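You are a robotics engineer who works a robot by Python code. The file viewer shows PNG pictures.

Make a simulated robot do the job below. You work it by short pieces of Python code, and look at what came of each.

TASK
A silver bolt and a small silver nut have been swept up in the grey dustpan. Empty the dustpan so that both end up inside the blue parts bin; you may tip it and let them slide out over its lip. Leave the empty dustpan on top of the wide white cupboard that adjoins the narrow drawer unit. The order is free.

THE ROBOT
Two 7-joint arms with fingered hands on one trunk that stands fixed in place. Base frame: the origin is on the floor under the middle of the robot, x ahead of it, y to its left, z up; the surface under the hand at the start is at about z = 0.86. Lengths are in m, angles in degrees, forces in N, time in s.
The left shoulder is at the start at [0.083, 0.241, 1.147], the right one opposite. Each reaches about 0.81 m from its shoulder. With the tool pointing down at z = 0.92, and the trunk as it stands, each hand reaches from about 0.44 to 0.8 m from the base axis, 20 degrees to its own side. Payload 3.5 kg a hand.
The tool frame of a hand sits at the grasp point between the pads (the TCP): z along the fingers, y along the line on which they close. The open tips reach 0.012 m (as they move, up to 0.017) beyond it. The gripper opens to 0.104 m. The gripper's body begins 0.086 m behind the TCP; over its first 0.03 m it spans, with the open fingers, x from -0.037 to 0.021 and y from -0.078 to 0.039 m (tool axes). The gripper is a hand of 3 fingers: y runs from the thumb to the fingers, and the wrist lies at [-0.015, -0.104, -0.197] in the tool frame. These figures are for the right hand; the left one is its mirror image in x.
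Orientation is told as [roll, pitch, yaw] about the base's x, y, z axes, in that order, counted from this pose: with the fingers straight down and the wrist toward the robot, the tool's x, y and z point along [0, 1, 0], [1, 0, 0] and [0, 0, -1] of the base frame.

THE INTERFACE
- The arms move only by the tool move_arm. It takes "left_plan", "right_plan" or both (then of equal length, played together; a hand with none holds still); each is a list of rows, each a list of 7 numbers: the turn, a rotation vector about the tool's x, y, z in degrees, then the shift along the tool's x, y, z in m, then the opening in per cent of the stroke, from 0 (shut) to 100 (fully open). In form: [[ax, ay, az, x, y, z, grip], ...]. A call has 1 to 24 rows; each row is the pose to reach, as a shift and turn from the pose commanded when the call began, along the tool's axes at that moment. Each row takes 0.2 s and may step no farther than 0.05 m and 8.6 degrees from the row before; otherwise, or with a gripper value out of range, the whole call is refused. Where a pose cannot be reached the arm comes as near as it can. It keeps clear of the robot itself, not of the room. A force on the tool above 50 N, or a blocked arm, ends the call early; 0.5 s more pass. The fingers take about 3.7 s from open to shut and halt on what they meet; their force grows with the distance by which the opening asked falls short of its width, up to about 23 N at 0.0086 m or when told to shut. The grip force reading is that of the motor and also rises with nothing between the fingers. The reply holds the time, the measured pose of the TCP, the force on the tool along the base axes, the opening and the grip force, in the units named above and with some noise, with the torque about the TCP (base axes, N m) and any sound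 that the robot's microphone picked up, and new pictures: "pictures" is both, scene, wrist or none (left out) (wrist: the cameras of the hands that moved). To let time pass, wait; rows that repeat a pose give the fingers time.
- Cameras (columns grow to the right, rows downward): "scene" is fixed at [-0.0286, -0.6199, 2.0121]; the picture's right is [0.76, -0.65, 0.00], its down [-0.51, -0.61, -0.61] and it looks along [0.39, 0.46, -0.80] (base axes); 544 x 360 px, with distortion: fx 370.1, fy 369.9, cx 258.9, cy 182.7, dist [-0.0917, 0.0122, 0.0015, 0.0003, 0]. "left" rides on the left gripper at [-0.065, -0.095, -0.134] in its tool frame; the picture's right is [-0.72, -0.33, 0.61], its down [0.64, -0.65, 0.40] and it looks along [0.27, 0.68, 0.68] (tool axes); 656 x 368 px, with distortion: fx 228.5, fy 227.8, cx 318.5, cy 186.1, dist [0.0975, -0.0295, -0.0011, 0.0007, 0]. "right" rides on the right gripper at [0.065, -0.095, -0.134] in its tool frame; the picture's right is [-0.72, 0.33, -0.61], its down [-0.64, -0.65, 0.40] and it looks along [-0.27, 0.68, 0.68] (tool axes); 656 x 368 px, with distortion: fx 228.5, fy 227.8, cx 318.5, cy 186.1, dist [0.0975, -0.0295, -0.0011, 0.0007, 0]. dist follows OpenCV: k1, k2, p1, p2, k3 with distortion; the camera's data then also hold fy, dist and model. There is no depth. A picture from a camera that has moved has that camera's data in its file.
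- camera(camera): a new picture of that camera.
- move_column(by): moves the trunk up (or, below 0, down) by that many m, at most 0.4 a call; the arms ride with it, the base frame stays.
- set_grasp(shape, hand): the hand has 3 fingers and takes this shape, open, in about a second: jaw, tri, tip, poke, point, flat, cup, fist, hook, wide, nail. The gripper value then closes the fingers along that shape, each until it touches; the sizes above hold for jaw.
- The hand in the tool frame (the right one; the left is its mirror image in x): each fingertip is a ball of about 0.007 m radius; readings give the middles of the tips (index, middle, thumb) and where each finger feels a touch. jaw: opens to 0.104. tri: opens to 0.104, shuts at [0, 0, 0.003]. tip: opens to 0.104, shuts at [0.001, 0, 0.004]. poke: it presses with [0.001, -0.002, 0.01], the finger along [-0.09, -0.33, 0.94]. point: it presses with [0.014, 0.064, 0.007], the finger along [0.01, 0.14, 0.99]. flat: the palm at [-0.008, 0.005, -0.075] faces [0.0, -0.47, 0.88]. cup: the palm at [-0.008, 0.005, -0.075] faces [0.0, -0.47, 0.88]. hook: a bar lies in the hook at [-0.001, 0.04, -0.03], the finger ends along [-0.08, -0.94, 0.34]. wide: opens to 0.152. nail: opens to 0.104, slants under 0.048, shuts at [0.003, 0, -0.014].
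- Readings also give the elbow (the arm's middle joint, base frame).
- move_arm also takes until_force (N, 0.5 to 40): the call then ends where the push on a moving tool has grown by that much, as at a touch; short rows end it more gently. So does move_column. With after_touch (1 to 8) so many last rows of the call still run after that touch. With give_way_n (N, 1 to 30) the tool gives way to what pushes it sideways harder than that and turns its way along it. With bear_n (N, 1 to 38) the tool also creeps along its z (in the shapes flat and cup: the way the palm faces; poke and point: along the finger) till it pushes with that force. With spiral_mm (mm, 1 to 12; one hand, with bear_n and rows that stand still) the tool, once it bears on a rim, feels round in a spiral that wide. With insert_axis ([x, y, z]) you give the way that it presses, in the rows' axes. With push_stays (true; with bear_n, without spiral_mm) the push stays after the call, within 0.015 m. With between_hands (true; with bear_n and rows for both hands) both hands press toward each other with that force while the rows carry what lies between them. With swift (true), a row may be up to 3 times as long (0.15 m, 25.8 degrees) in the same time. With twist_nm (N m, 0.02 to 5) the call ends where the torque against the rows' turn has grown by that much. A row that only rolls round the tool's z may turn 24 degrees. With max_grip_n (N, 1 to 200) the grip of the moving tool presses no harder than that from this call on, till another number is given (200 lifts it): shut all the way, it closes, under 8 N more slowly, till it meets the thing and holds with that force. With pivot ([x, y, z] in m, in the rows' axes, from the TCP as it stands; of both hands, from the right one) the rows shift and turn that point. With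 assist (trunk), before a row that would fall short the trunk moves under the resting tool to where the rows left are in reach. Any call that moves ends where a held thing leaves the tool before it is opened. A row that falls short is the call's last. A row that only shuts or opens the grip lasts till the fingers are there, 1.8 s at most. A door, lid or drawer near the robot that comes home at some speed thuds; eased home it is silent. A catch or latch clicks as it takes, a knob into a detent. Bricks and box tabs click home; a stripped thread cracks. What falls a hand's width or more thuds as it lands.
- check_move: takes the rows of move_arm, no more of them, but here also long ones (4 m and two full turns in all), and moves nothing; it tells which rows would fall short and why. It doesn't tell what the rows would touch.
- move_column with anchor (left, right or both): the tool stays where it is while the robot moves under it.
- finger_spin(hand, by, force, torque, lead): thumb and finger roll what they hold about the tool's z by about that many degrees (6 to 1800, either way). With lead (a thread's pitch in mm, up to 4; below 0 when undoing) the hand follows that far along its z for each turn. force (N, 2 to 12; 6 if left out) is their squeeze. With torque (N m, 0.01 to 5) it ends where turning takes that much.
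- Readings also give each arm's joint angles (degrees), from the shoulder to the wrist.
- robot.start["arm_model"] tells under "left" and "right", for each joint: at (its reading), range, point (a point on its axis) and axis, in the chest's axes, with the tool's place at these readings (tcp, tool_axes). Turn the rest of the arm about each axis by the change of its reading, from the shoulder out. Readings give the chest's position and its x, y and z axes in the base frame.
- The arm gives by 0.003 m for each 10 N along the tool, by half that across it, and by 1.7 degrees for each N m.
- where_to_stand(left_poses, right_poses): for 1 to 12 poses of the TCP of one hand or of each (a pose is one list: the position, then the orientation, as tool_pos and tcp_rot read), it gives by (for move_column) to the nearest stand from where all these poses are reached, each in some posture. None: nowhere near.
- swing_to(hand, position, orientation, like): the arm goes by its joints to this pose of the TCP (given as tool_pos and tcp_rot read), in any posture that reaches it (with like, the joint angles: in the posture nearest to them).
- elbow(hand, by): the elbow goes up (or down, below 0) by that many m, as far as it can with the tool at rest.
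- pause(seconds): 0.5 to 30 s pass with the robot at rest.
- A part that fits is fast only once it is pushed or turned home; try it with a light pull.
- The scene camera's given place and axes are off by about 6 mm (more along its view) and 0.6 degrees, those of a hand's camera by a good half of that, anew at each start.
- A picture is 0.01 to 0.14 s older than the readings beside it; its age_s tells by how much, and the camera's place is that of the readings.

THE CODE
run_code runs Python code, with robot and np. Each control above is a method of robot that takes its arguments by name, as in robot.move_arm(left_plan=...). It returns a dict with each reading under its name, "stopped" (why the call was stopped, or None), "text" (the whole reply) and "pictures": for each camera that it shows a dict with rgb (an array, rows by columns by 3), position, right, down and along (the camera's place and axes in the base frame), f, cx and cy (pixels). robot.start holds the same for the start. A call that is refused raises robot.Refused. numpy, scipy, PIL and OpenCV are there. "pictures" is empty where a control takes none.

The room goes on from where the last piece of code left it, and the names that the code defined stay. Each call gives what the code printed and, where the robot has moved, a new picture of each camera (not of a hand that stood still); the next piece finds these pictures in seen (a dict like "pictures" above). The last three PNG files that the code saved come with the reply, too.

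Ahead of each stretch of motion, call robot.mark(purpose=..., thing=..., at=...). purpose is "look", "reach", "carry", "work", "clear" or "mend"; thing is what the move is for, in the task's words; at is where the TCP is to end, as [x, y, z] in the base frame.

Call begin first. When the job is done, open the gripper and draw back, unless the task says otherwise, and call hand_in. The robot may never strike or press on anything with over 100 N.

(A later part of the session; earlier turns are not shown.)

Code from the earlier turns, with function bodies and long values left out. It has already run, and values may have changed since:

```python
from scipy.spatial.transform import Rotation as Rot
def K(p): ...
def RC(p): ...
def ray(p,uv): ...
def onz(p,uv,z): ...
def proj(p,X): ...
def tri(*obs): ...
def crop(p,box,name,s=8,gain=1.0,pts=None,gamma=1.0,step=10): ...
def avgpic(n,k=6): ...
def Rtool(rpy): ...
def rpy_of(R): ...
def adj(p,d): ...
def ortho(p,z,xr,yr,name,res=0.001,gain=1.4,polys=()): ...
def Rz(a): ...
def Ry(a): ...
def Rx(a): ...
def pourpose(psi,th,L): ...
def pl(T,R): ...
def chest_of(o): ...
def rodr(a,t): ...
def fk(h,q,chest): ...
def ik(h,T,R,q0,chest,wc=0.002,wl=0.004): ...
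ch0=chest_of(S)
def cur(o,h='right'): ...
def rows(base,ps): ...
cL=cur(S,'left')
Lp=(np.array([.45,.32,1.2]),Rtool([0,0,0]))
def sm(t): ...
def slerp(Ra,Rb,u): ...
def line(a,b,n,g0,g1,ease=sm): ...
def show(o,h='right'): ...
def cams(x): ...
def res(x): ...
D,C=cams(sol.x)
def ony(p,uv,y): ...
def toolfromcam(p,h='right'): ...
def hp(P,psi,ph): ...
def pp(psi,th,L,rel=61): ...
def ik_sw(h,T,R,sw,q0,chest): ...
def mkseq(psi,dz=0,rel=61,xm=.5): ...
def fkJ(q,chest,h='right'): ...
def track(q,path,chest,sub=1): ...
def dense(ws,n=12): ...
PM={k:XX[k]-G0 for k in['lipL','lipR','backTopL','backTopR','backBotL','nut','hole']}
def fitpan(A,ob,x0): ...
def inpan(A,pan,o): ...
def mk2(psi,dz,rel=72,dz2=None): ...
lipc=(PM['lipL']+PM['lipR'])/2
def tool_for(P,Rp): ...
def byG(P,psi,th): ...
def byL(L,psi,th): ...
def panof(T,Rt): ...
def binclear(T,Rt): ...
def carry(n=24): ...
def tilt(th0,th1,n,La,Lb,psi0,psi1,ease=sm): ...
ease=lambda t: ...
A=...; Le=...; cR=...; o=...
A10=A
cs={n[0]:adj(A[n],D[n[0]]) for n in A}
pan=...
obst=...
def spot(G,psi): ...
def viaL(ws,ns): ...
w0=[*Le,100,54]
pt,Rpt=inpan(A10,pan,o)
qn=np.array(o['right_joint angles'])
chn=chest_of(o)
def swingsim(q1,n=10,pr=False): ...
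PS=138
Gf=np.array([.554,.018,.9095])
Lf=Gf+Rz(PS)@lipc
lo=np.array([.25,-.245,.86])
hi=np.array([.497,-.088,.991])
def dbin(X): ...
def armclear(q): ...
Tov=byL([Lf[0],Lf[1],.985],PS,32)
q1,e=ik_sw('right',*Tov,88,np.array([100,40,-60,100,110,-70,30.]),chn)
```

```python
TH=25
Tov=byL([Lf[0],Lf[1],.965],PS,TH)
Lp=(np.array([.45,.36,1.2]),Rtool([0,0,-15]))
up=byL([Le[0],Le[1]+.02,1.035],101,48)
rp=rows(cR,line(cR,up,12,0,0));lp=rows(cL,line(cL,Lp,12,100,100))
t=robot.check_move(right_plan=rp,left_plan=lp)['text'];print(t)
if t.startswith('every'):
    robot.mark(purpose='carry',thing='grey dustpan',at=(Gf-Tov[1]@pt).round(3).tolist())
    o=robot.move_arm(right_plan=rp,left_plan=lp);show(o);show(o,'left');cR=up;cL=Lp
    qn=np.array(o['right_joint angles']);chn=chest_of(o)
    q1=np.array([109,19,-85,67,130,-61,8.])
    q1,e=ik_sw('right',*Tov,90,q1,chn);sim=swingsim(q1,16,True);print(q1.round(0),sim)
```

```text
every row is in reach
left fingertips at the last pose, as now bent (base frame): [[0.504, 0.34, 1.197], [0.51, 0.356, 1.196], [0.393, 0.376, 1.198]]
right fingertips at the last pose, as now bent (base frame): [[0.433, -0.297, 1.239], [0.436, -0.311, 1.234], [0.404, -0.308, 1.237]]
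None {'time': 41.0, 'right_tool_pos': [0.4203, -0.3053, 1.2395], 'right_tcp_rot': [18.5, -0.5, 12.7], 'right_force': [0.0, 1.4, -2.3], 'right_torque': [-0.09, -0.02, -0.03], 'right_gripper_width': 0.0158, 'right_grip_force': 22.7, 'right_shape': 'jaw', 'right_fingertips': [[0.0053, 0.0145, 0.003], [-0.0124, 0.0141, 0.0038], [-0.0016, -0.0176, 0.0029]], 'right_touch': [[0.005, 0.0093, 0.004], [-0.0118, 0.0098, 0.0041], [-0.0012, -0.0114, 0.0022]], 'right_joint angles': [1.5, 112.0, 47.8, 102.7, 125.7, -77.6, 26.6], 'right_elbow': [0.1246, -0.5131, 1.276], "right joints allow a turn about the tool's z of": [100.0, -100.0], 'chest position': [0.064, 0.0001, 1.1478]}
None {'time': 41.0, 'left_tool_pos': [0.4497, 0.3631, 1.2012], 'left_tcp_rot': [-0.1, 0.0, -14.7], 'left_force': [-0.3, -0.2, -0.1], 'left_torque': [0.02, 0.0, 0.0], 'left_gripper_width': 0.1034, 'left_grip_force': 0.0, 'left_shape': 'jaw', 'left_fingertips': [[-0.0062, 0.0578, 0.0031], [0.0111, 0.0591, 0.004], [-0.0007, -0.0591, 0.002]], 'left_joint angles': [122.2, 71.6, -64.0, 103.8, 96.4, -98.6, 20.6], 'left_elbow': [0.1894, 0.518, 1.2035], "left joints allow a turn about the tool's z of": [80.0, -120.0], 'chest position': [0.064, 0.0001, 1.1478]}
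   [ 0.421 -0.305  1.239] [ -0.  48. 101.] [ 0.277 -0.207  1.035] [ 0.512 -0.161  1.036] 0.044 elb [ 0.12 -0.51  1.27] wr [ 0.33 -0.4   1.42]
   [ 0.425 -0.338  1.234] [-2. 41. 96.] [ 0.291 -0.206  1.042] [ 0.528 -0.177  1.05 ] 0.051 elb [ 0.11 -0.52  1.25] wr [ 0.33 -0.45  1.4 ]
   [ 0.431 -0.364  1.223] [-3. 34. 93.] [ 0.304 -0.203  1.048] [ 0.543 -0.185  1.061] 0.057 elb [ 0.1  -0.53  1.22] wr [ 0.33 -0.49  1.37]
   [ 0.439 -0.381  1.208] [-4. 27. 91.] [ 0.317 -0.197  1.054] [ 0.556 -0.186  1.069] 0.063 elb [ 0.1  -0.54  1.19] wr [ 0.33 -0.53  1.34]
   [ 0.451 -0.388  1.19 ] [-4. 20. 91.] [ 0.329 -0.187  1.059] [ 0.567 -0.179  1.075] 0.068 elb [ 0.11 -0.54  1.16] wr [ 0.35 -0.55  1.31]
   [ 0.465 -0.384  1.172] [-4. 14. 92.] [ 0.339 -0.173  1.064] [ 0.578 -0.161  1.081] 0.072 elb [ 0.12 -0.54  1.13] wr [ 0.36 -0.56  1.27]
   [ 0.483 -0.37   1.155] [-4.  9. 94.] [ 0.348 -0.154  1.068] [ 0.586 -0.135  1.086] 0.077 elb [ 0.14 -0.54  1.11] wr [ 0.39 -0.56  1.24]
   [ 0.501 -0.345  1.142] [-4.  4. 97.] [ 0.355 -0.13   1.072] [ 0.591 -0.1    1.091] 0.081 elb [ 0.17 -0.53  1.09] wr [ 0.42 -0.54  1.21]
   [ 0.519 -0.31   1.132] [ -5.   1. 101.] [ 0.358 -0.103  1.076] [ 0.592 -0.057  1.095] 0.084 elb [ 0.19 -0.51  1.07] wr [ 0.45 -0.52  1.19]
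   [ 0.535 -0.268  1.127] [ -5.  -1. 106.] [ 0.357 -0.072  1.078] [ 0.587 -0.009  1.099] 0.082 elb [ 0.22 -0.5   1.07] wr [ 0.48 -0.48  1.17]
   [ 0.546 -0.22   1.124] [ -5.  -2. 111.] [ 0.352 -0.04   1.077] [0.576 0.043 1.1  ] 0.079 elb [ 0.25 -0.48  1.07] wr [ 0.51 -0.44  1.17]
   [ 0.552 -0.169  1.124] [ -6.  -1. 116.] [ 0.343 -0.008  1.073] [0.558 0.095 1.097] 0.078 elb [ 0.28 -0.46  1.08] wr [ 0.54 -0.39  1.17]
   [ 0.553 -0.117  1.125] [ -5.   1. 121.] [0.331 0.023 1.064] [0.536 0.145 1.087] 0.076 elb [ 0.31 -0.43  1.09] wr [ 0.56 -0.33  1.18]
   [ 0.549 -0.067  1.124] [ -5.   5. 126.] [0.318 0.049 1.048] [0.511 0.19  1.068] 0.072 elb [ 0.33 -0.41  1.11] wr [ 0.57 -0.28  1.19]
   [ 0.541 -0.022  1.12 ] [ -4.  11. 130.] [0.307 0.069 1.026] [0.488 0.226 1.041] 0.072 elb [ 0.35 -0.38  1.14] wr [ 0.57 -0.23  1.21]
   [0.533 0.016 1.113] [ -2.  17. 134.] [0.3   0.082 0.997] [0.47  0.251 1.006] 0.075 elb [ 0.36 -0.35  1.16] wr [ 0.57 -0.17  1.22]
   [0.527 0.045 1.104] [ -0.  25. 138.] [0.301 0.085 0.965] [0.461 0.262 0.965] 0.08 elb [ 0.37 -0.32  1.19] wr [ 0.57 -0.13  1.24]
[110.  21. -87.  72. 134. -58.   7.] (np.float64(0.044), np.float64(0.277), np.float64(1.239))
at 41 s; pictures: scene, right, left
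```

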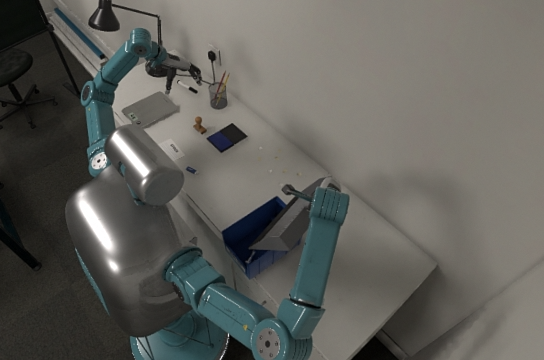

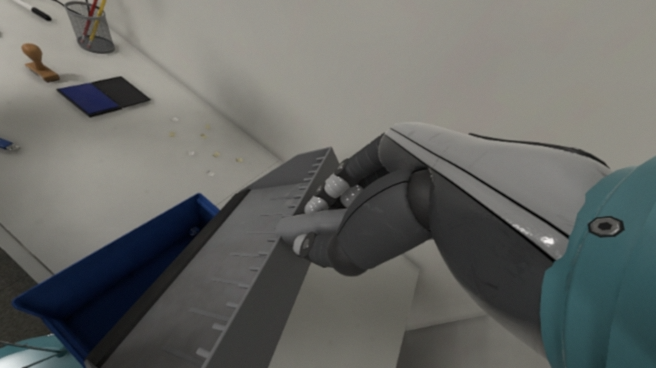

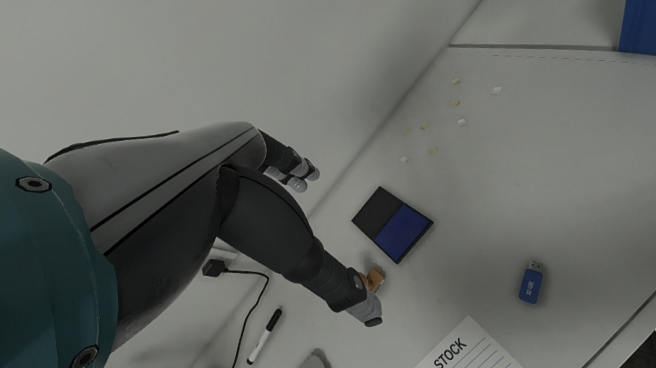

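```python
Tov=byL([Lf[0],Lf[1],.98],PS,TH)
q1,e=ik_sw('right',*Tov,90,q1,chn)
o=robot.swing_to(hand='right',position=Tov[0].tolist(),orientation=rpy_of(Tov[1]).tolist(),like=q1.tolist());print(o['text']);cR=Tov
A={n:avgpic(n,2) for n in ['scene','right','left']}
crop(A['right'],(60,120,400,368),'a.png',5,1.3,step=10)
crop(A['scene'],(170,90,350,290),'b.png',6,1.4)
crop(A['left'],(380,0,656,368),'c.png',4,1.5)
```

```text
Traceback (most recent call last):
  File "code37", line 4, in <module>
    o=robot.swing_to(hand='right',position=Tov[0].tolist(),orientation=rpy_of(Tov[1]).tolist(),like=q1.tolist());print(o['text']);cR=Tov
Refused: it found no way there; nothing moved
at 41 s; pictures: scene
```

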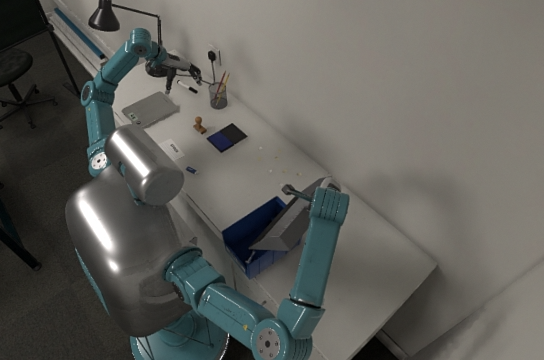

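```python
done=False
for w in [[Lf[0],Lf[1],1.0,PS,32],[.385,.12,1.02,131,34],[.39,.05,1.035,123,38],[.39,-.03,1.04,116,40],[.39,-.1,1.04,110,42]]:
    for sw in [85,65]:
        Tt=byL(w[:3],w[3],w[4]);q1,e=ik_sw('right',*Tt,sw,np.array([110,40,-70,95,110,-70,30.]),chn);sim=swingsim(q1,30)
        print(w,sw,q1.round(0),sim)
        if sim[0]<.035 or sim[1]<.25 or e>.002 or q1[1]>88: continue
        try:
            o=robot.swing_to(hand='right',position=Tt[0].tolist(),orientation=rpy_of(Tt[1]).tolist(),like=q1.tolist());print(o['text']);cR=Tt;wn=w;done=True;break
        except robot.Refused as ex: print(ex)
    if done: break
if done:
    A={n:avgpic(n,2) for n in ['scene','right','left']}
    crop(A['right'],(60,120,400,368),'a.png',5,1.3,step=10)
    crop(A['scene'],(170,90,350,290),'b.png',6,1.4)
    crop(A['left'],(380,0,656,368),'c.png',4,1.5)
```

```text
[np.float64(0.38099590210703344), np.float64(0.1737040276819654), 1.0, 138, 32] 85 [114.  18. -79.  71. 123. -65.  17.] (np.float64(0.044), np.float64(0.277), np.float64(1.239))
it found no way there; nothing moved
[np.float64(0.38099590210703344), np.float64(0.1737040276819654), 1.0, 138, 32] 65 [103.  14. -59.  71. 105. -76.  22.] (np.float64(0.044), np.float64(0.277), np.float64(1.239))
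it found no way there; nothing moved
[0.385, 0.12, 1.02, 131, 34] 85 [119.  31. -79.  85. 121. -65.  26.] (np.float64(0.044), np.float64(0.277), np.float64(1.239))
it found no way there; nothing moved
[0.385, 0.12, 1.02, 131, 34] 65 [105.  26. -57.  85. 105. -78.  32.] (np.float64(0.044), np.float64(0.277), np.float64(1.239))
it found no way there; nothing moved
[0.39, 0.05, 1.035, 123, 38] 85 [127.  43. -82.  94. 120. -68.  33.] (np.float64(0.044), np.float64(0.277), np.float64(1.239))
it found no way there; nothing moved
[0.39, 0.05, 1.035, 123, 38] 65 [110.  38. -56.  94. 106. -82.  39.] (np.float64(0.044), np.float64(0.277), np.float64(1.239))
it found no way there; nothing moved
[0.39, -0.03, 1.04, 116, 40] 85 [140.  57. -93. 100. 125. -70.  31.] (np.float64(0.044), np.float64(0.277), np.float64(1.239))
it found no way there; nothing moved
[0.39, -0.03, 1.04, 116, 40] 65 [115.  53. -59. 100. 111. -84.  39.] (np.float64(0.044), np.float64(0.277), np.float64(1.239))
it found no way there; nothing moved
[0.39, -0.1, 1.04, 110, 42] 85 [ 158.   65. -112.  102.  129.  -72.   27.] (np.float64(0.044), np.float64(0.27), np.float64(1.24))
it found no way there; nothing moved
[0.39, -0.1, 1.04, 110, 42] 65 [123.  64. -67. 102. 115. -86.  35.] (np.float64(0.044), np.float64(0.277), np.float64(1.24))
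it found no way there; nothing moved
at 41 s; pictures: scene
```

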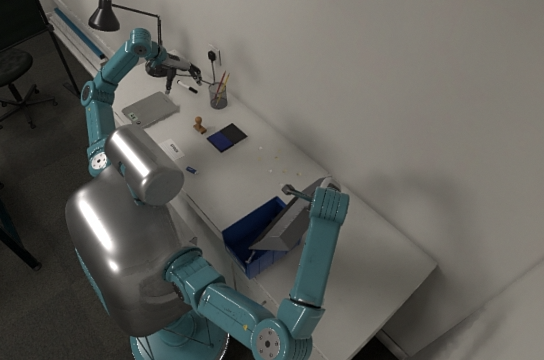

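```python
w0=[Le[0],Le[1]+.02,1.035,101,48];wE=[Lf[0],Lf[1],.99,PS,TH]
for via in [[.39,-.18,1.035,100,20],[.38,-.18,1.035,95,25],[.38,-.18,1.035,95,15],[.38,-.17,1.035,90,30],[.38,-.15,1.035,90,15],[.37,-.12,1.03,92,10],[.37,-.1,1.03,90,5],[.37,-.15,1.03,95,5],[.36,-.1,1.03,90,20]]:
    path=viaL([w0,via,wE],[8,16])
    print(via,robot.check_move(right_plan=rows(cR,[(*v,0) for v in path]))['text'].split('\n')[0][:110])
    tr=track(qn,viaL([w0,via,wE],[24,48]),chn)
    for x in [tr[23],tr[35],tr[-1]]: print('    ',x[0].round(0),x[1].round(2),x[2].round(2))
```

```text
[0.39, -0.18, 1.035, 100, 20] every row is in reach
     [ -4.  88.  42.  95. 133. -77.  15.] [ 0.11 -0.54  1.15] [ 0.35 -0.55  1.28]
     [-15. 105.  39. 100. 148. -60.   6.] [ 0.15 -0.53  1.22] [ 0.41 -0.46  1.27]
     [-51. 163.  63.  70. 170. -52. -10.] [ 0.35 -0.31  1.28] [ 0.57 -0.13  1.26]
[0.38, -0.18, 1.035, 95, 25] every row is in reach
     [  5.  82.  47. 105. 121. -84.  30.] [ 0.1  -0.54  1.12] [ 0.31 -0.53  1.31]
     [ -5. 101.  37. 108. 137. -61.  19.] [ 0.13 -0.53  1.21] [ 0.38 -0.45  1.3 ]
     [-52. 162.  65.  70. 167. -52.  -9.] [ 0.35 -0.31  1.27] [ 0.57 -0.13  1.26]
[0.38, -0.18, 1.035, 95, 15] every row is in reach
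     [  1.  73.  47. 101. 123. -84.  25.] [ 0.09 -0.54  1.08] [ 0.31 -0.57  1.25]
     [ -3.  97.  28. 105. 143. -60.  12.] [ 0.12 -0.54  1.19] [ 0.38 -0.48  1.25]
     [-49. 164.  60.  70. 174. -52. -13.] [ 0.35 -0.3   1.28] [ 0.57 -0.13  1.26]
[0.38, -0.17, 1.035, 90, 30] every row is in reach
     [ 10.  83.  49. 113. 115. -87.  42.] [ 0.1  -0.54  1.13] [ 0.28 -0.48  1.34]
     [ -0. 100.  39. 114. 129. -62.  31.] [ 0.12 -0.53  1.21] [ 0.35 -0.42  1.32]
     [-54. 162.  68.  70. 163. -53.  -6.] [ 0.35 -0.31  1.26] [ 0.57 -0.13  1.26]
[0.38, -0.15, 1.035, 90, 15] every row is in reach
     [  3.  66.  52. 114. 115. -85.  38.] [ 0.09 -0.53  1.04] [ 0.28 -0.53  1.25]
     [  7.  90.  24. 114. 132. -58.  25.] [ 0.11 -0.54  1.16] [ 0.36 -0.45  1.25]
     [-50. 163.  61.  70. 172. -52. -12.] [ 0.35 -0.3   1.28] [ 0.57 -0.13  1.26]
[0.37, -0.12, 1.03, 92, 10] every row is in reach
     [ -1.  61.  50. 117. 116. -81.  37.] [ 0.08 -0.52  1.02] [ 0.28 -0.52  1.21]
     [ 12.  90.  14. 116. 135. -53.  22.] [ 0.11 -0.54  1.15] [ 0.36 -0.45  1.22]
     [-48. 164.  58.  70. 176. -52. -14.] [ 0.35 -0.3   1.29] [ 0.57 -0.13  1.26]
[0.37, -0.1, 1.03, 90, 5] every row is in reach
     [ -3.  53.  51. 122. 114. -79.  39.] [ 0.06 -0.5   0.98] [ 0.27 -0.51  1.17]
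     [ 18.  75.  14. 119. 122. -60.  33.] [ 0.12 -0.53  1.08] [ 0.36 -0.44  1.2 ]
     [ 92.  12. -47.  70.  99. -81.  20.] [ 0.38 -0.28  1.12] [ 0.57 -0.13  1.26]
[0.37, -0.15, 1.03, 95, 5] every row is in reach
     [ -3.  62.  46. 105. 123. -81.  24.] [ 0.08 -0.52  1.02] [ 0.31 -0.57  1.17]
     [ 34.  87. -12. 108. 141. -58.  12.] [ 0.12 -0.54  1.14] [ 0.38 -0.48  1.2 ]
     [ 92.  13. -49.  70. 100. -80.  19.] [ 0.38 -0.29  1.12] [ 0.57 -0.13  1.26]
[0.36, -0.1, 1.03, 90, 20] every row is in reach
     [  6.  69.  52. 127. 113. -83.  51.] [ 0.1  -0.53  1.06] [ 0.26 -0.46  1.27]
     [  3.  95.  30. 123. 128. -53.  35.] [ 0.11 -0.54  1.18] [ 0.34 -0.4   1.27]
     [-53. 162.  67.  70. 165. -53.  -7.] [ 0.35 -0.31  1.27] [ 0.57 -0.13  1.26]
at 41 s; pictures: scene
```

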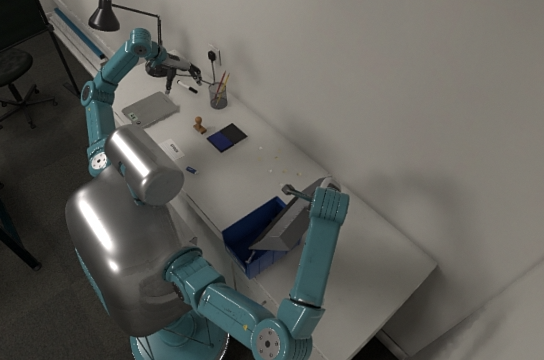

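```python
from scipy.interpolate import CubicHermiteSpline
def spl(via,tv,n=24):
    W=np.array([w0,via,wE]);dW=np.zeros_like(W);dW[1,1]=(W[2,1]-W[0,1])*1.1
    f=CubicHermiteSpline([0,tv,1],W,dW);return [byL(w[:3],w[3],w[4]) for w in f(np.arange(1,n+1)/n)]
def steps(path,base):
    ps=[base]+path;return max(np.linalg.norm(a[0]-b[0]) for a,b in zip(ps,ps[1:])).round(3),max(np.degrees(Rot.from_matrix(a[1].T@b[1]).magnitude()) for a,b in zip(ps,ps[1:])).round(1)
for via in [[.375,-.12,1.03,94,8],[.375,-.12,1.03,94,4],[.375,-.12,1.03,98,4],[.37,-.1,1.03,92,6],[.375,-.1,1.03,96,2],[.38,-.14,1.03,96,12],[.38,-.14,1.03,98,16]]:
    path=spl(via,.42);tr=track(qn,spl(via,.42,96),chn);Q=np.array([x[0] for x in tr])
    print(via,steps(path,cR),min(binclear(*v)[0] for v in path),'dq/row',(np.abs(np.diff(Q,axis=0)).max()*4).round(0),Q[-1].round(0),tr[-1][1].round(2),'minelb',min(x[1][2] for x in tr).round(2),robot.check_move(right_plan=rows(cR,[(*v,0) for v in path]))['text'].split('\n')[0][:60])
```

```text
[0.375, -0.12, 1.03, 94, 8] (np.float64(0.041), np.float64(6.0)) 0.037 dq/row 38.0 [-49. 164.  59.  70. 175. -52. -14.] [ 0.35 -0.3   1.28] minelb 1.03 every row is in reach
[0.375, -0.12, 1.03, 94, 4] (np.float64(0.042), np.float64(6.6)) 0.036 dq/row 56.0 [ 92.  13. -49.  70. 100. -80.  19.] [ 0.38 -0.29  1.12] minelb 1.01 every row is in reach
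[0.375, -0.12, 1.03, 98, 4] (np.float64(0.041), np.float64(6.5)) 0.035 dq/row 36.0 [-47. 165.  54.  70. 181. -52. -17.] [ 0.34 -0.29  1.29] minelb 1.05 every row is in reach
[0.37, -0.1, 1.03, 92, 6] (np.float64(0.04), np.float64(6.3)) 0.038 dq/row 68.0 [ 92.  12. -48.  70. 100. -80.  19.] [ 0.38 -0.28  1.12] minelb 1.0 every row is in reach
[0.375, -0.1, 1.03, 96, 2] (np.float64(0.04), np.float64(6.8)) 0.036 dq/row 59.0 [ 93.  13. -49.  70. 101. -80.  19.] [ 0.38 -0.29  1.12] minelb 1.02 every row is in reach
[0.38, -0.14, 1.03, 96, 12] (np.float64(0.042), np.float64(5.3)) 0.034 dq/row 14.0 [-50. 163.  61.  70. 172. -52. -12.] [ 0.35 -0.3   1.28] minelb 1.07 every row is in reach
[0.38, -0.14, 1.03, 98, 16] (np.float64(0.041), np.float64(4.7)) 0.034 dq/row 10.0 [-51. 163.  64.  70. 169. -52. -10.] [ 0.35 -0.31  1.27] minelb 1.1 every row is in reach
at 41 s; pictures: scene
```

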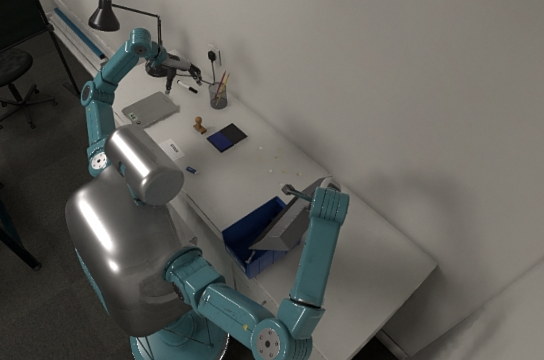

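```python
def armcl2(q):
    T,R,p=fk('right',q,chn);u=np.linspace(0,1,20)[:,None]
    return min(dbin(p[3]+(p[5]-p[3])*u),dbin(p[1]+(p[3]-p[1])*u)),p[3][2].round(2)
for via,zE,thE in [([.38,-.14,1.035,96,12],.99,25),([.38,-.15,1.04,96,22],1.02,28)]:
    wE=[Lf[0],Lf[1],zE,PS,thE];path=spl(via,.38);print(via,steps(path,cR),robot.check_move(right_plan=rows(cR,[(*v,0) for v in path]))['text'].split('\n')[0][:60])
    for sw in [0,15,30,45]:
        q=np.array([60,40,0,100,90,-90,30.]);out=[]
        for v in path[7::2]:
            q,e=ik_sw('right',*v,sw,q,chn);c=armcl2(q);out.append((float(c[0]),float(c[1]),int(q[5])))
        print(sw,out)
```

```text
[0.38, -0.14, 1.035, 96, 12] (np.float64(0.039), np.float64(6.0)) every row is in reach
0 [(0.151, 0.99, -121), (0.14, 0.97, -119), (0.12, 0.97, -119), (0.092, 0.98, -118), (0.062, 0.99, -118), (0.024, 1.01, -116), (0.043, 1.03, -113), (0.067, 1.06, -110), (0.079, 1.07, -109)]
15 [(0.177, 1.0, -109), (0.169, 0.98, -107), (0.153, 0.98, -106), (0.128, 0.98, -105), (0.098, 1.0, -105), (0.071, 1.02, -105), (0.051, 1.04, -103), (0.072, 1.06, -102), (0.083, 1.07, -101)]
30 [(0.199, 1.02, -97), (0.194, 1.0, -94), (0.183, 1.0, -93), (0.161, 1.01, -92), (0.133, 1.02, -93), (0.11, 1.03, -93), (0.088, 1.06, -93), (0.088, 1.08, -93), (0.097, 1.09, -92)]
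45 [(0.215, 1.05, -86), (0.213, 1.04, -83), (0.205, 1.04, -81), (0.189, 1.04, -80), (0.165, 1.05, -80), (0.141, 1.07, -81), (0.129, 1.08, -82), (0.121, 1.1, -83), (0.122, 1.11, -84)]
[0.38, -0.15, 1.04, 96, 22] (np.float64(0.038), np.float64(4.3)) every row is in reach
0 [(0.162, 1.04, -125), (0.153, 1.02, -124), (0.134, 1.02, -124), (0.109, 1.03, -124), (0.076, 1.03, -123), (0.057, 1.05, -121), (0.078, 1.07, -117), (0.101, 1.09, -113), (0.112, 1.1, -111)]
15 [(0.185, 1.04, -113), (0.178, 1.03, -111), (0.162, 1.03, -111), (0.138, 1.03, -111), (0.113, 1.04, -111), (0.085, 1.05, -110), (0.084, 1.07, -107), (0.106, 1.1, -105), (0.116, 1.11, -104)]
30 [(0.204, 1.06, -101), (0.2, 1.05, -99), (0.188, 1.05, -98), (0.168, 1.05, -98), (0.143, 1.06, -98), (0.125, 1.07, -98), (0.11, 1.09, -97), (0.12, 1.11, -96), (0.129, 1.12, -95)]
45 [(0.219, 1.09, -90), (0.216, 1.08, -87), (0.209, 1.08, -86), (0.194, 1.09, -86), (0.172, 1.09, -86), (0.153, 1.1, -86), (0.145, 1.12, -87), (0.146, 1.13, -87), (0.15, 1.14, -87)]
at 41 s; pictures: scene
```

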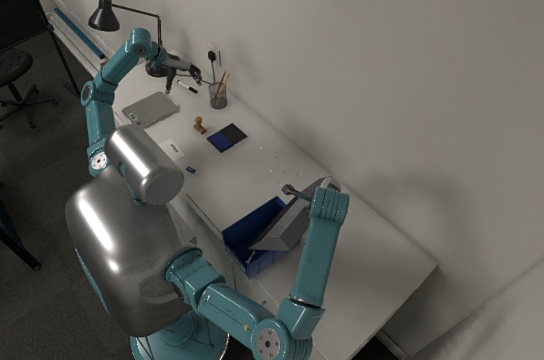

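```python
robot.mark(purpose='carry',thing='grey dustpan',at=(Gf-Tov[1]@pt).round(3).tolist())
o=robot.move_arm(right_plan=rows(cR,[(*v,0) for v in path]));print(o['text']);cR=path[-1]
A={n:avgpic(n,2) for n in ['scene','right','left']}
crop(A['right'],(60,120,400,368),'a.png',5,1.3,step=10)
crop(A['scene'],(170,90,350,290),'b.png',6,1.4)
crop(A['left'],(380,0,656,368),'c.png',4,1.5)
```

```text
time: 47.0
left_tool_pos: [0.4498, 0.3626, 1.2013]
left_tcp_rot: [-0.1, -0.1, -15.3]
left_force: [-1.1, -1.1, 1.0]
left_torque: [0.01, -0.02, 0.02]
left_gripper_width: 0.1034
left_grip_force: 0.0
left_shape: jaw
left_fingertips: [[-0.0062, 0.0578, 0.0031], [0.0111, 0.0591, 0.004], [-0.0007, -0.0591, 0.002]]
left_joint angles: [122.3, 71.4, -63.9, 103.6, 96.5, -98.7, 20.3]
left_elbow: [0.1925, 0.5169, 1.202]
right_tool_pos: [0.5185, 0.0515, 1.1714]
right_tcp_rot: [38.5, -0.9, 49.6]
right_force: [-0.1, -0.8, -2.7]
right_torque: [-0.14, -0.13, 0.0]
right_gripper_width: 0.0167
right_grip_force: 22.8
right_shape: jaw
right_fingertips: [[0.0053, 0.0145, 0.003], [-0.0116, 0.014, 0.0023], [-0.0007, -0.0173, 0.0023]]
right_touch: [[0.0042, 0.0097, 0.0031], [-0.0115, 0.0099, 0.0038], [-0.0005, -0.0124, 0.0016]]
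right_joint angles: [97.1, 9.0, -44.5, 67.8, 96.3, -85.5, 22.2]
right_elbow: [0.3871, -0.2685, 1.1466]
right joints allow a turn about the tool's z of: [90.0, -50.0]
trunk travel left (down, up): [-0.242, 0.512]
chest position: [0.0631, -0.0003, 1.1476]
chest axes: [[0.9839, 0.0, -0.1787], [0.0, 1.0, -0.0001], [0.1787, 0.0001, 0.9839]]
at 47 s; pictures: scene, right, a.png, b.png, c.png
```

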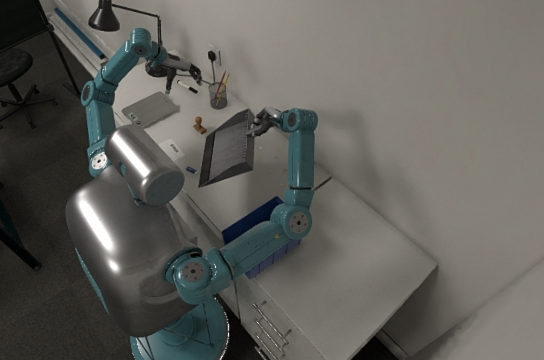

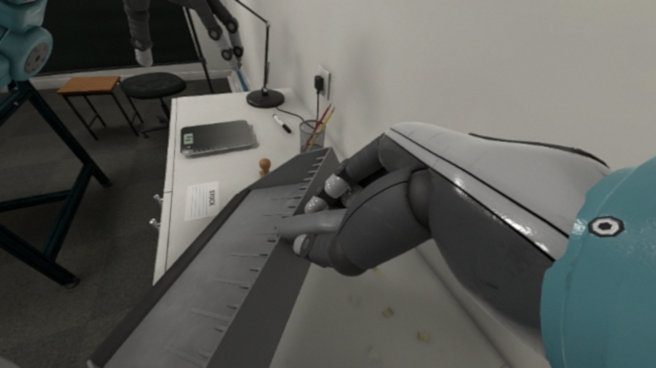

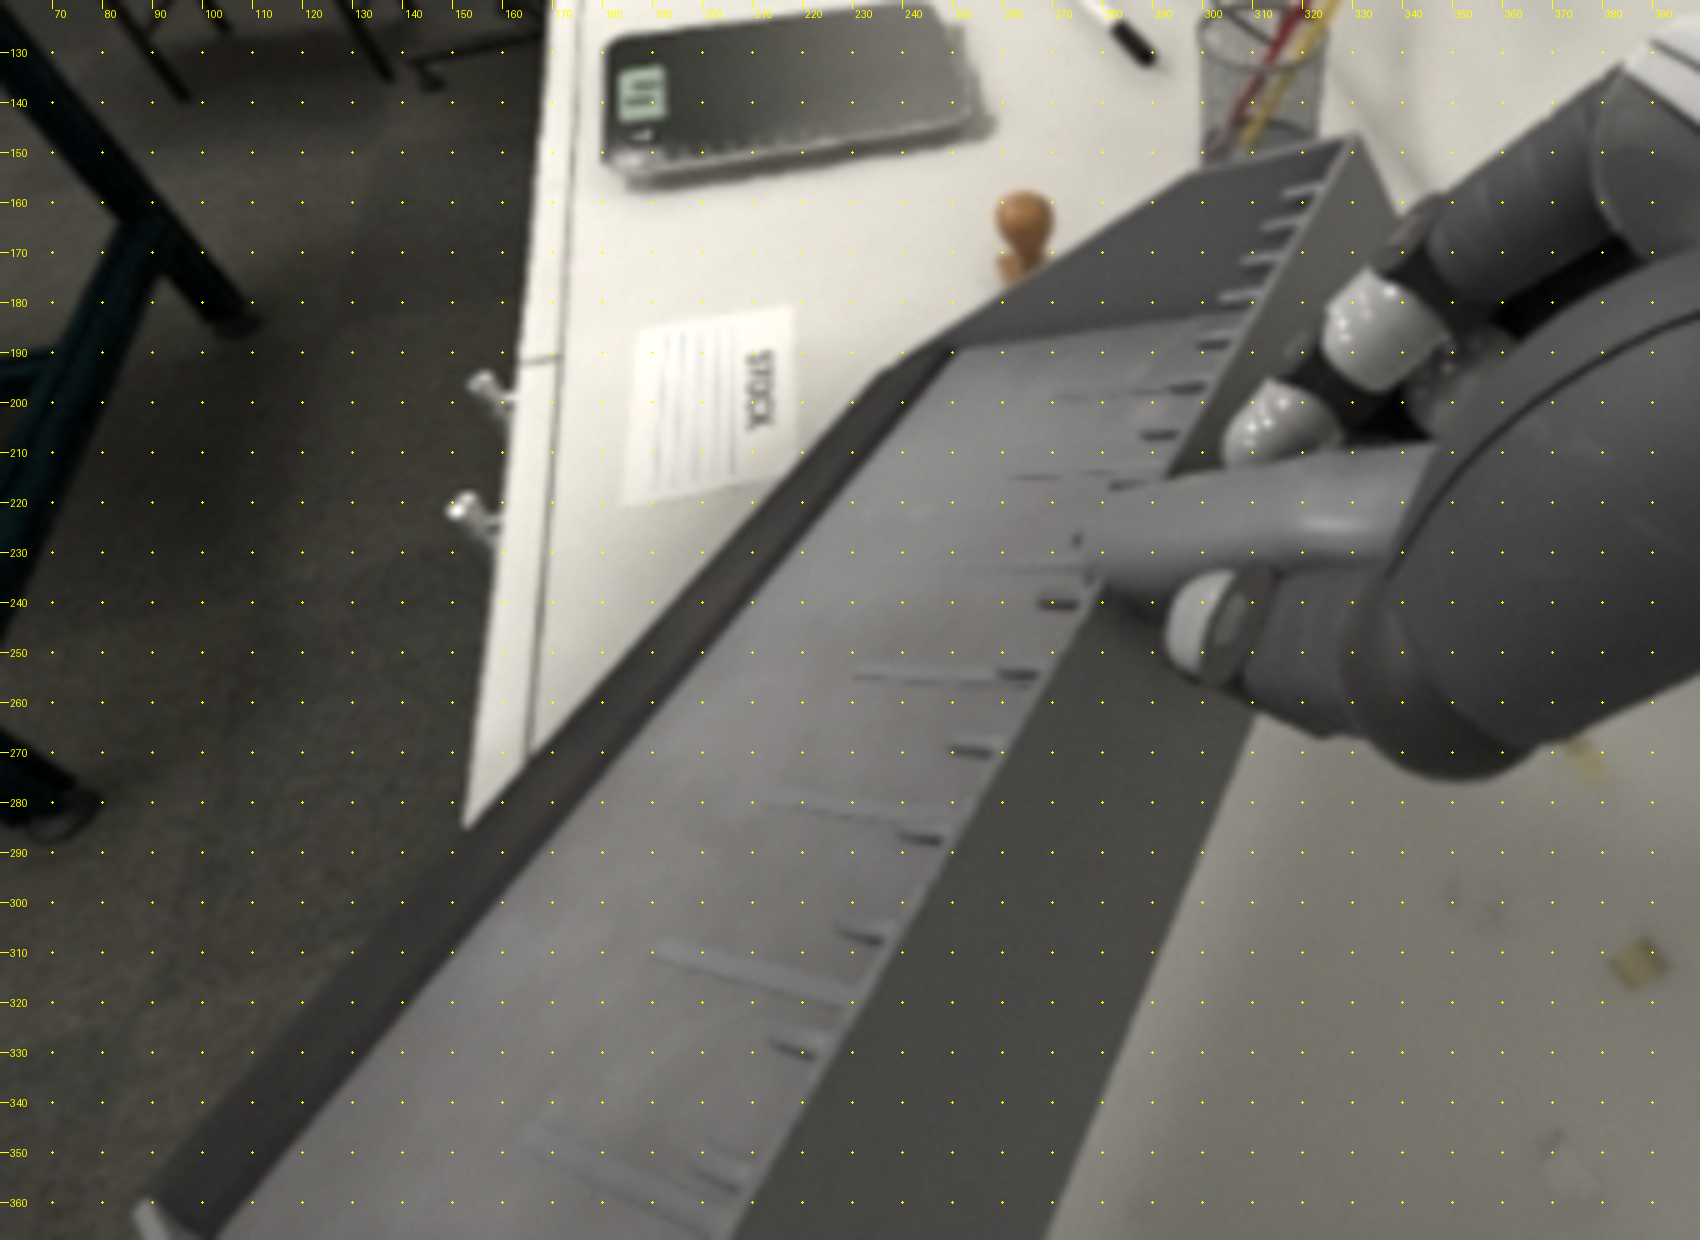

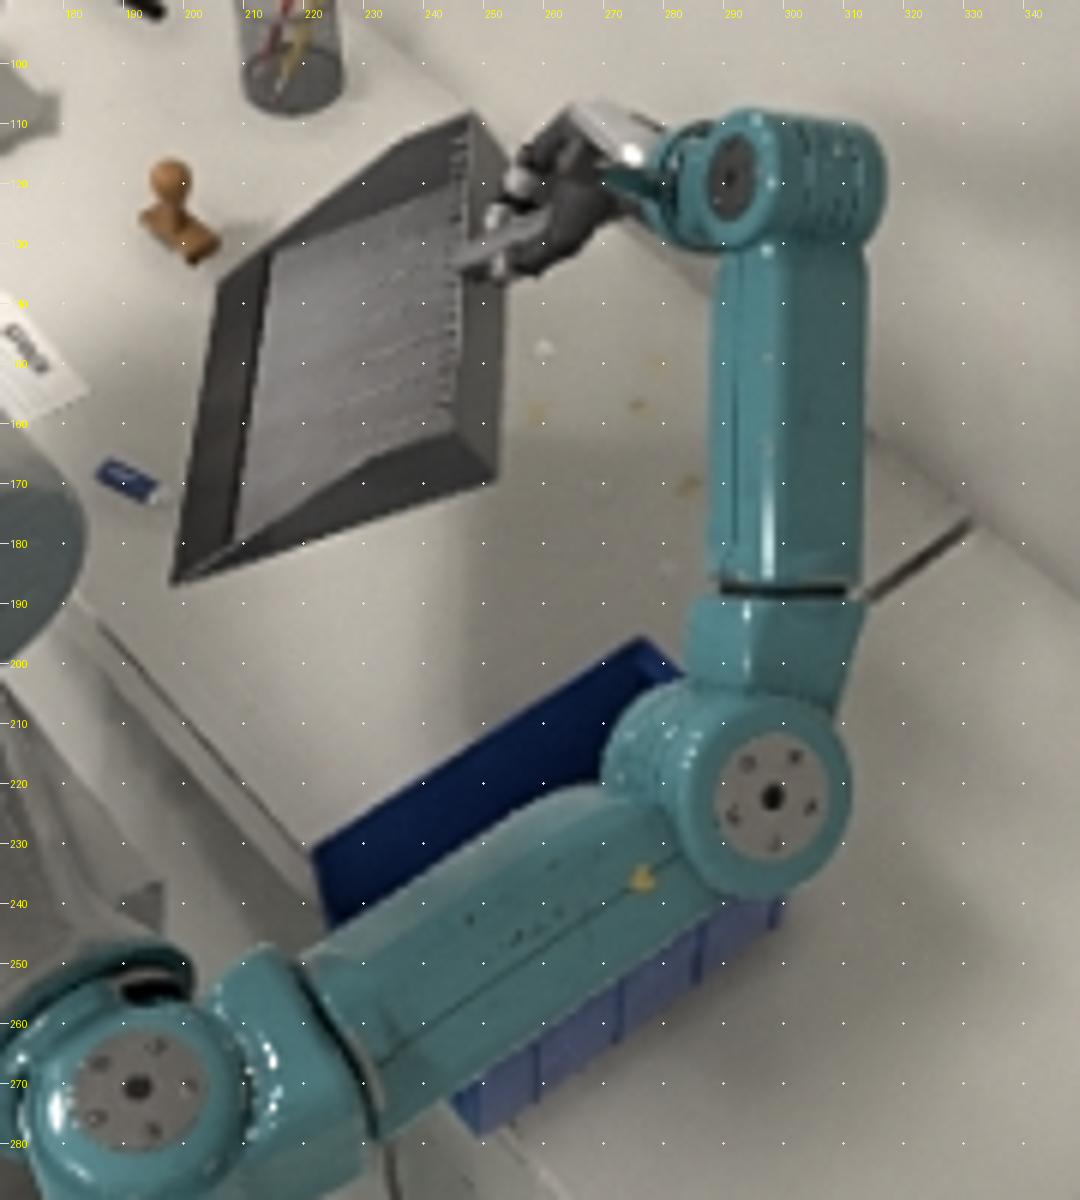

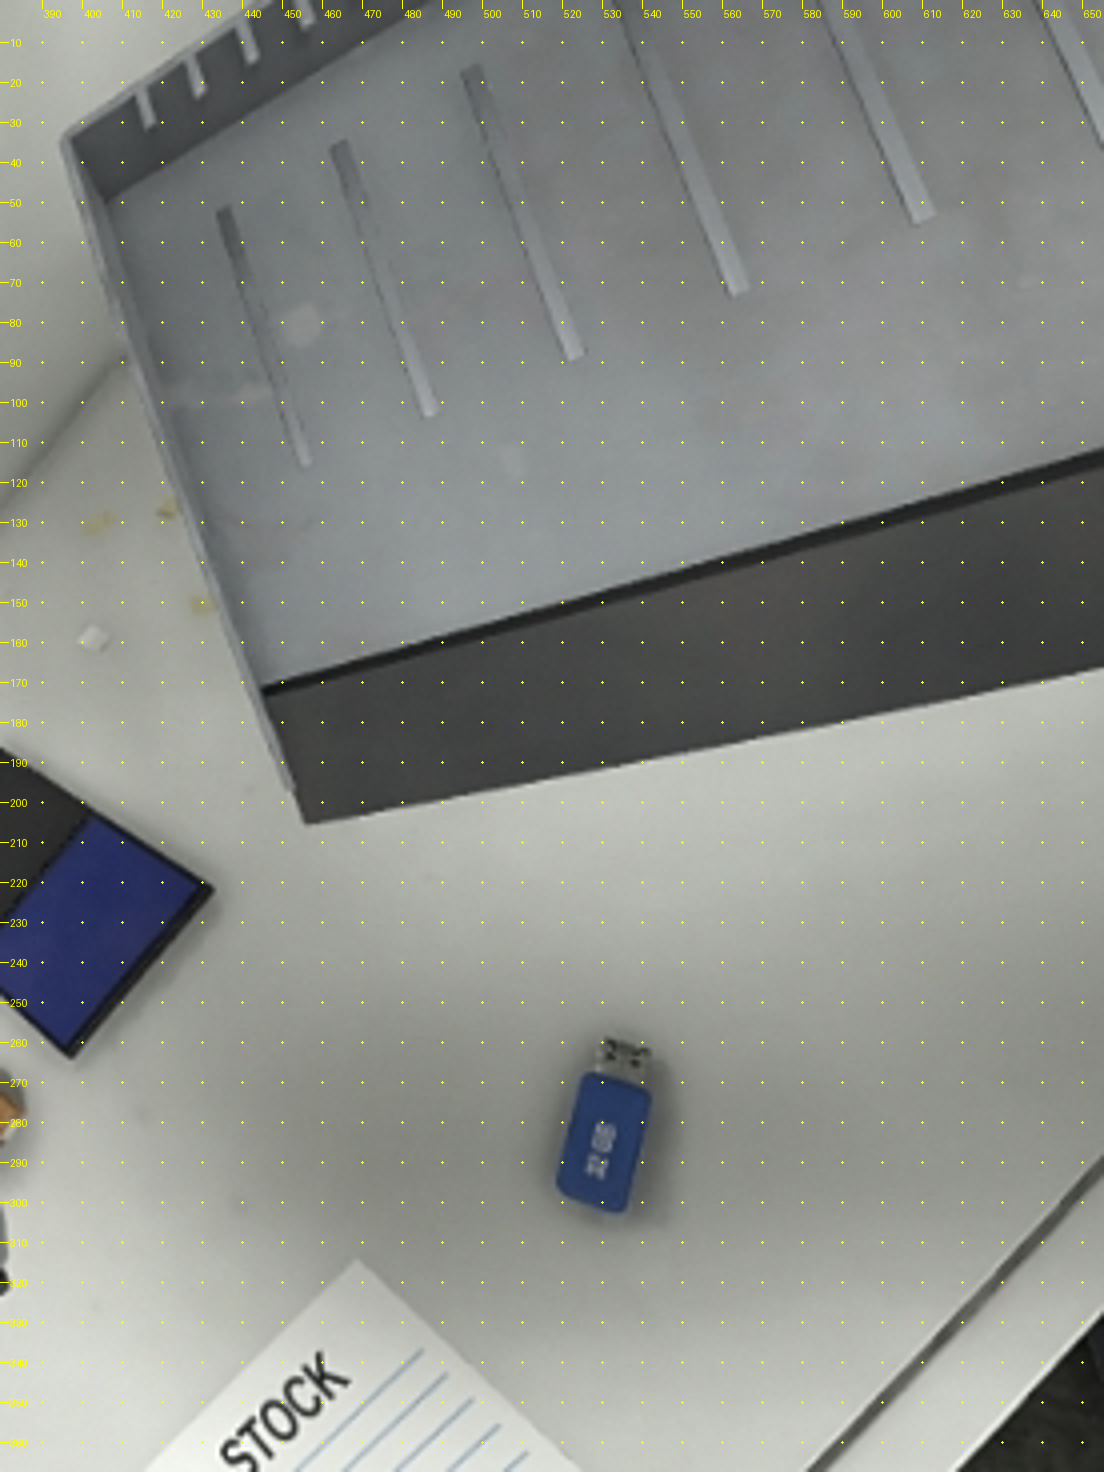

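```python
pan=fitpan(A,[('r','lipR',(235.3,194.6)),('r','backTopR',(331.2,146)),('r','kinkR',(296.5,154.7)),('r','stripR',(251,189.3)),('s','lipL',(197.6,187.2)),('s','lipR',(205.6,137)),('s','backBotL',(252.5,169.6)),('s','backTopR',(248,108)),('l','lipR',(455.5,205.6)),('l','backTopR',(394.3,33.7))],[.52,.05,1.17,0,28,138])
print(inpan(A,pan,o)[0],pt,'lip',pan[0]+pan[1]@lipc,Lf)
cs={n[0]:adj(A[n],D[n[0]]) for n in A}
print('usb',onz(cs['l'],(529,259),.869),onz(cs['l'],(542.5,262),.869),'paper',tri((cs['l'],(468.7,314.3)),(cs['s'],(184.5,154.3))),'sc1',tri((cs['l'],(402.7,159)),(cs['s'],(260,147.6))))
qn=np.array(o['right_joint angles']);chn=chest_of(o)
TH=28;Tdn=byL(Lf,PS,TH);Tfin=(Gf-Tdn[1]@pt,Tdn[1])
for sw in [48,75,90,100]:
    q1,e=ik_sw('right',*cR,sw,qn,chn);tr=track(q1,dense([cR,Tdn,Tfin]),chn)
    print(sw,q1.round(0),fk('right',q1,chn)[2][3].round(3),'->',tr[-1][0].round(0),tr[-1][1].round(3),armclear(tr[-1][0]))
```

```text
pan [0.5179 0.0532 1.1705] [ -0.3  28.5 138.7] rms 1.37
lips [0.3011 0.0844 1.0199] [0.459  0.2643 1.0215]
tips in pan [[0.0018, -0.0174, 0.0043], [-0.0055, -0.0172, -0.011], [-0.0014, 0.0143, -0.0014]] rel [-67.   -0.8   0.3]
[ 0.00090352 -0.00298716  0.00303049] [ 0.00132916 -0.00243546  0.00176931] lip [0.38005846 0.17434452 1.02065669] [0.3809959  0.17370403 0.86540384]
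usb [0.39090589 0.2544285  0.869     ] [0.37889948 0.248613   0.869     ] paper (array([0.4011, 0.3716, 0.8664]), [[-1.5, -2.0], [-0.6, 0.2]]) sc1 (array([0.6714, 0.1992, 0.8612]), [[-0.5, -0.3], [-0.2, 0.3]])
48 [ 97.   9. -44.  67.  96. -86.  22.] [ 0.385 -0.267  1.146] -> [ 70.  13. -49.  63.  91. -71.  -4.] [ 0.351 -0.289  1.012] {'fore': np.float64(0.032), 'hand': np.float64(0.095), 'cam': np.float64(0.067), 'thumb': np.float64(0.061)}
75 [109.  17. -70.  67. 119. -71.  17.] [ 0.375 -0.301  1.199] -> [ 82.  20. -75.  63. 114. -58.  -8.] [ 0.364 -0.315  1.061] {'fore': np.float64(0.065), 'hand': np.float64(0.095), 'cam': np.float64(0.067), 'thumb': np.float64(0.061)}
90 [117.  18. -85.  67. 134. -64.  11.] [ 0.365 -0.308  1.232] -> [ 90.  20. -89.  63. 129. -51. -12.] [ 0.37  -0.319  1.091] {'fore': np.float64(0.077), 'hand': np.float64(0.095), 'cam': np.float64(0.067), 'thumb': np.float64(0.061)}
100 [123.  18. -95.  67. 144. -60.   7.] [ 0.357 -0.308  1.254] -> [ 95.  20. -99.  63. 139. -48. -17.] [ 0.374 -0.318  1.11 ] {'fore': np.float64(0.084), 'hand': np.float64(0.095), 'cam': np.float64(0.067), 'thumb': np.float64(0.061)}
at 47 s; pictures: none, as the robot has not moved
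```

```python
robot.mark(purpose='carry',thing='grey dustpan',at=Tfin[0].round(3).tolist())
o=robot.elbow(hand='right',by=0.10);show(o)
qn=np.array(o['right_joint angles'])
def arc(th): return (Lf-Rz(PS)@Ry(th)@lipc-Tdn[1]@pt,Tdn[1])
f1=CubicHermiteSpline([0,9,20],[0,1,2],[0,.06,0]);path=[]
for u in f1(np.arange(1,21)):
    path.append((cR[0]+(Tdn[0]-cR[0])*u,Tdn[1]) if u<=1 else arc(TH+(2.0-TH)*(u-1)))
tr=track(qn,path,chn);ac=armclear(tr[-1][0]);print(ac,steps(path,cR),'drift',np.array(o['right_tool_pos'])-cR[0])
plan=rows(cR,[(*v,0) for v in path]);t=robot.check_move(right_plan=plan)['text'];print(t)
if t.startswith('every') and ac['fore']>.07 and np.linalg.norm(np.array(o['right_tool_pos'])-cR[0])<.005:
    o=robot.move_arm(right_plan=plan);show(o);print(o.get('heard'));cR=path[-1]
    A={n:avgpic(n,2) for n in ['scene','right','left']}
    crop(A['right'],(0,60,460,368),'a.png',4,1.3,step=10)
    crop(A['scene'],(170,120,350,290),'b.png',6,1.4)
    crop(A['left'],(380,0,656,368),'c.png',4,1.5)
```

```text
None {'time': 48.7, 'right_tool_pos': [0.5202, 0.0508, 1.1702], 'right_tcp_rot': [38.7, -1.0, 49.6], 'right_force': [-0.4, 0.3, -2.2], 'right_torque': [-0.13, -0.18, 0.0], 'right_gripper_width': 0.0166, 'right_grip_force': 23.4, 'right_shape': 'jaw', 'right_fingertips': [[0.0053, 0.0145, 0.003], [-0.0116, 0.014, 0.0023], [0.0, -0.0169, 0.0029]], 'right_touch': [[0.0052, 0.0101, 0.003], [-0.0113, 0.0102, 0.0032], [-0.0002, -0.0121, 0.0025]], 'right_joint angles': [119.4, 18.6, -89.1, 67.6, 137.8, -62.2, 9.8], 'right_elbow': [0.3636, -0.3078, 1.2385], 'chest position': [0.0643, 0.0009, 1.1503]}
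{'fore': np.float64(0.086), 'hand': np.float64(0.095), 'cam': np.float64(0.075), 'thumb': np.float64(0.061)} (np.float64(0.023), np.float64(0.0)) drift [-0.00137655  0.00027172  0.00141038]
every row is in reach
right fingertips at the last pose, as now bent (base frame): [[0.559, 0.034, 0.922], [0.569, 0.026, 0.911], [0.542, 0.008, 0.918]]
None {'time': 52.9, 'right_tool_pos': [0.5546, 0.02, 0.9209], 'right_tcp_rot': [38.8, -1.1, 49.6], 'right_force': [-0.9, 0.4, -1.3], 'right_torque': [0.09, 0.03, -0.03], 'right_gripper_width': 0.0166, 'right_grip_force': 23.9, 'right_shape': 'jaw', 'right_fingertips': [[0.0053, 0.0145, 0.003], [-0.0125, 0.0139, 0.0041], [0.0, -0.0169, 0.0029]], 'right_touch': [[0.0045, 0.0105, 0.0028], [-0.0115, 0.0093, 0.0039], [0.0, -0.0123, 0.0031]], 'right_joint angles': [91.7, 21.2, -91.6, 65.3, 130.9, -49.9, -12.0], 'right_elbow': [0.3715, -0.3217, 1.1028], "right joints allow a turn about the tool's z of": [110.0, -30.0], 'chest position': [0.0641, 0.0009, 1.1502]}
None
at 53 s; pictures: scene, right, a.png, b.png, c.png
```

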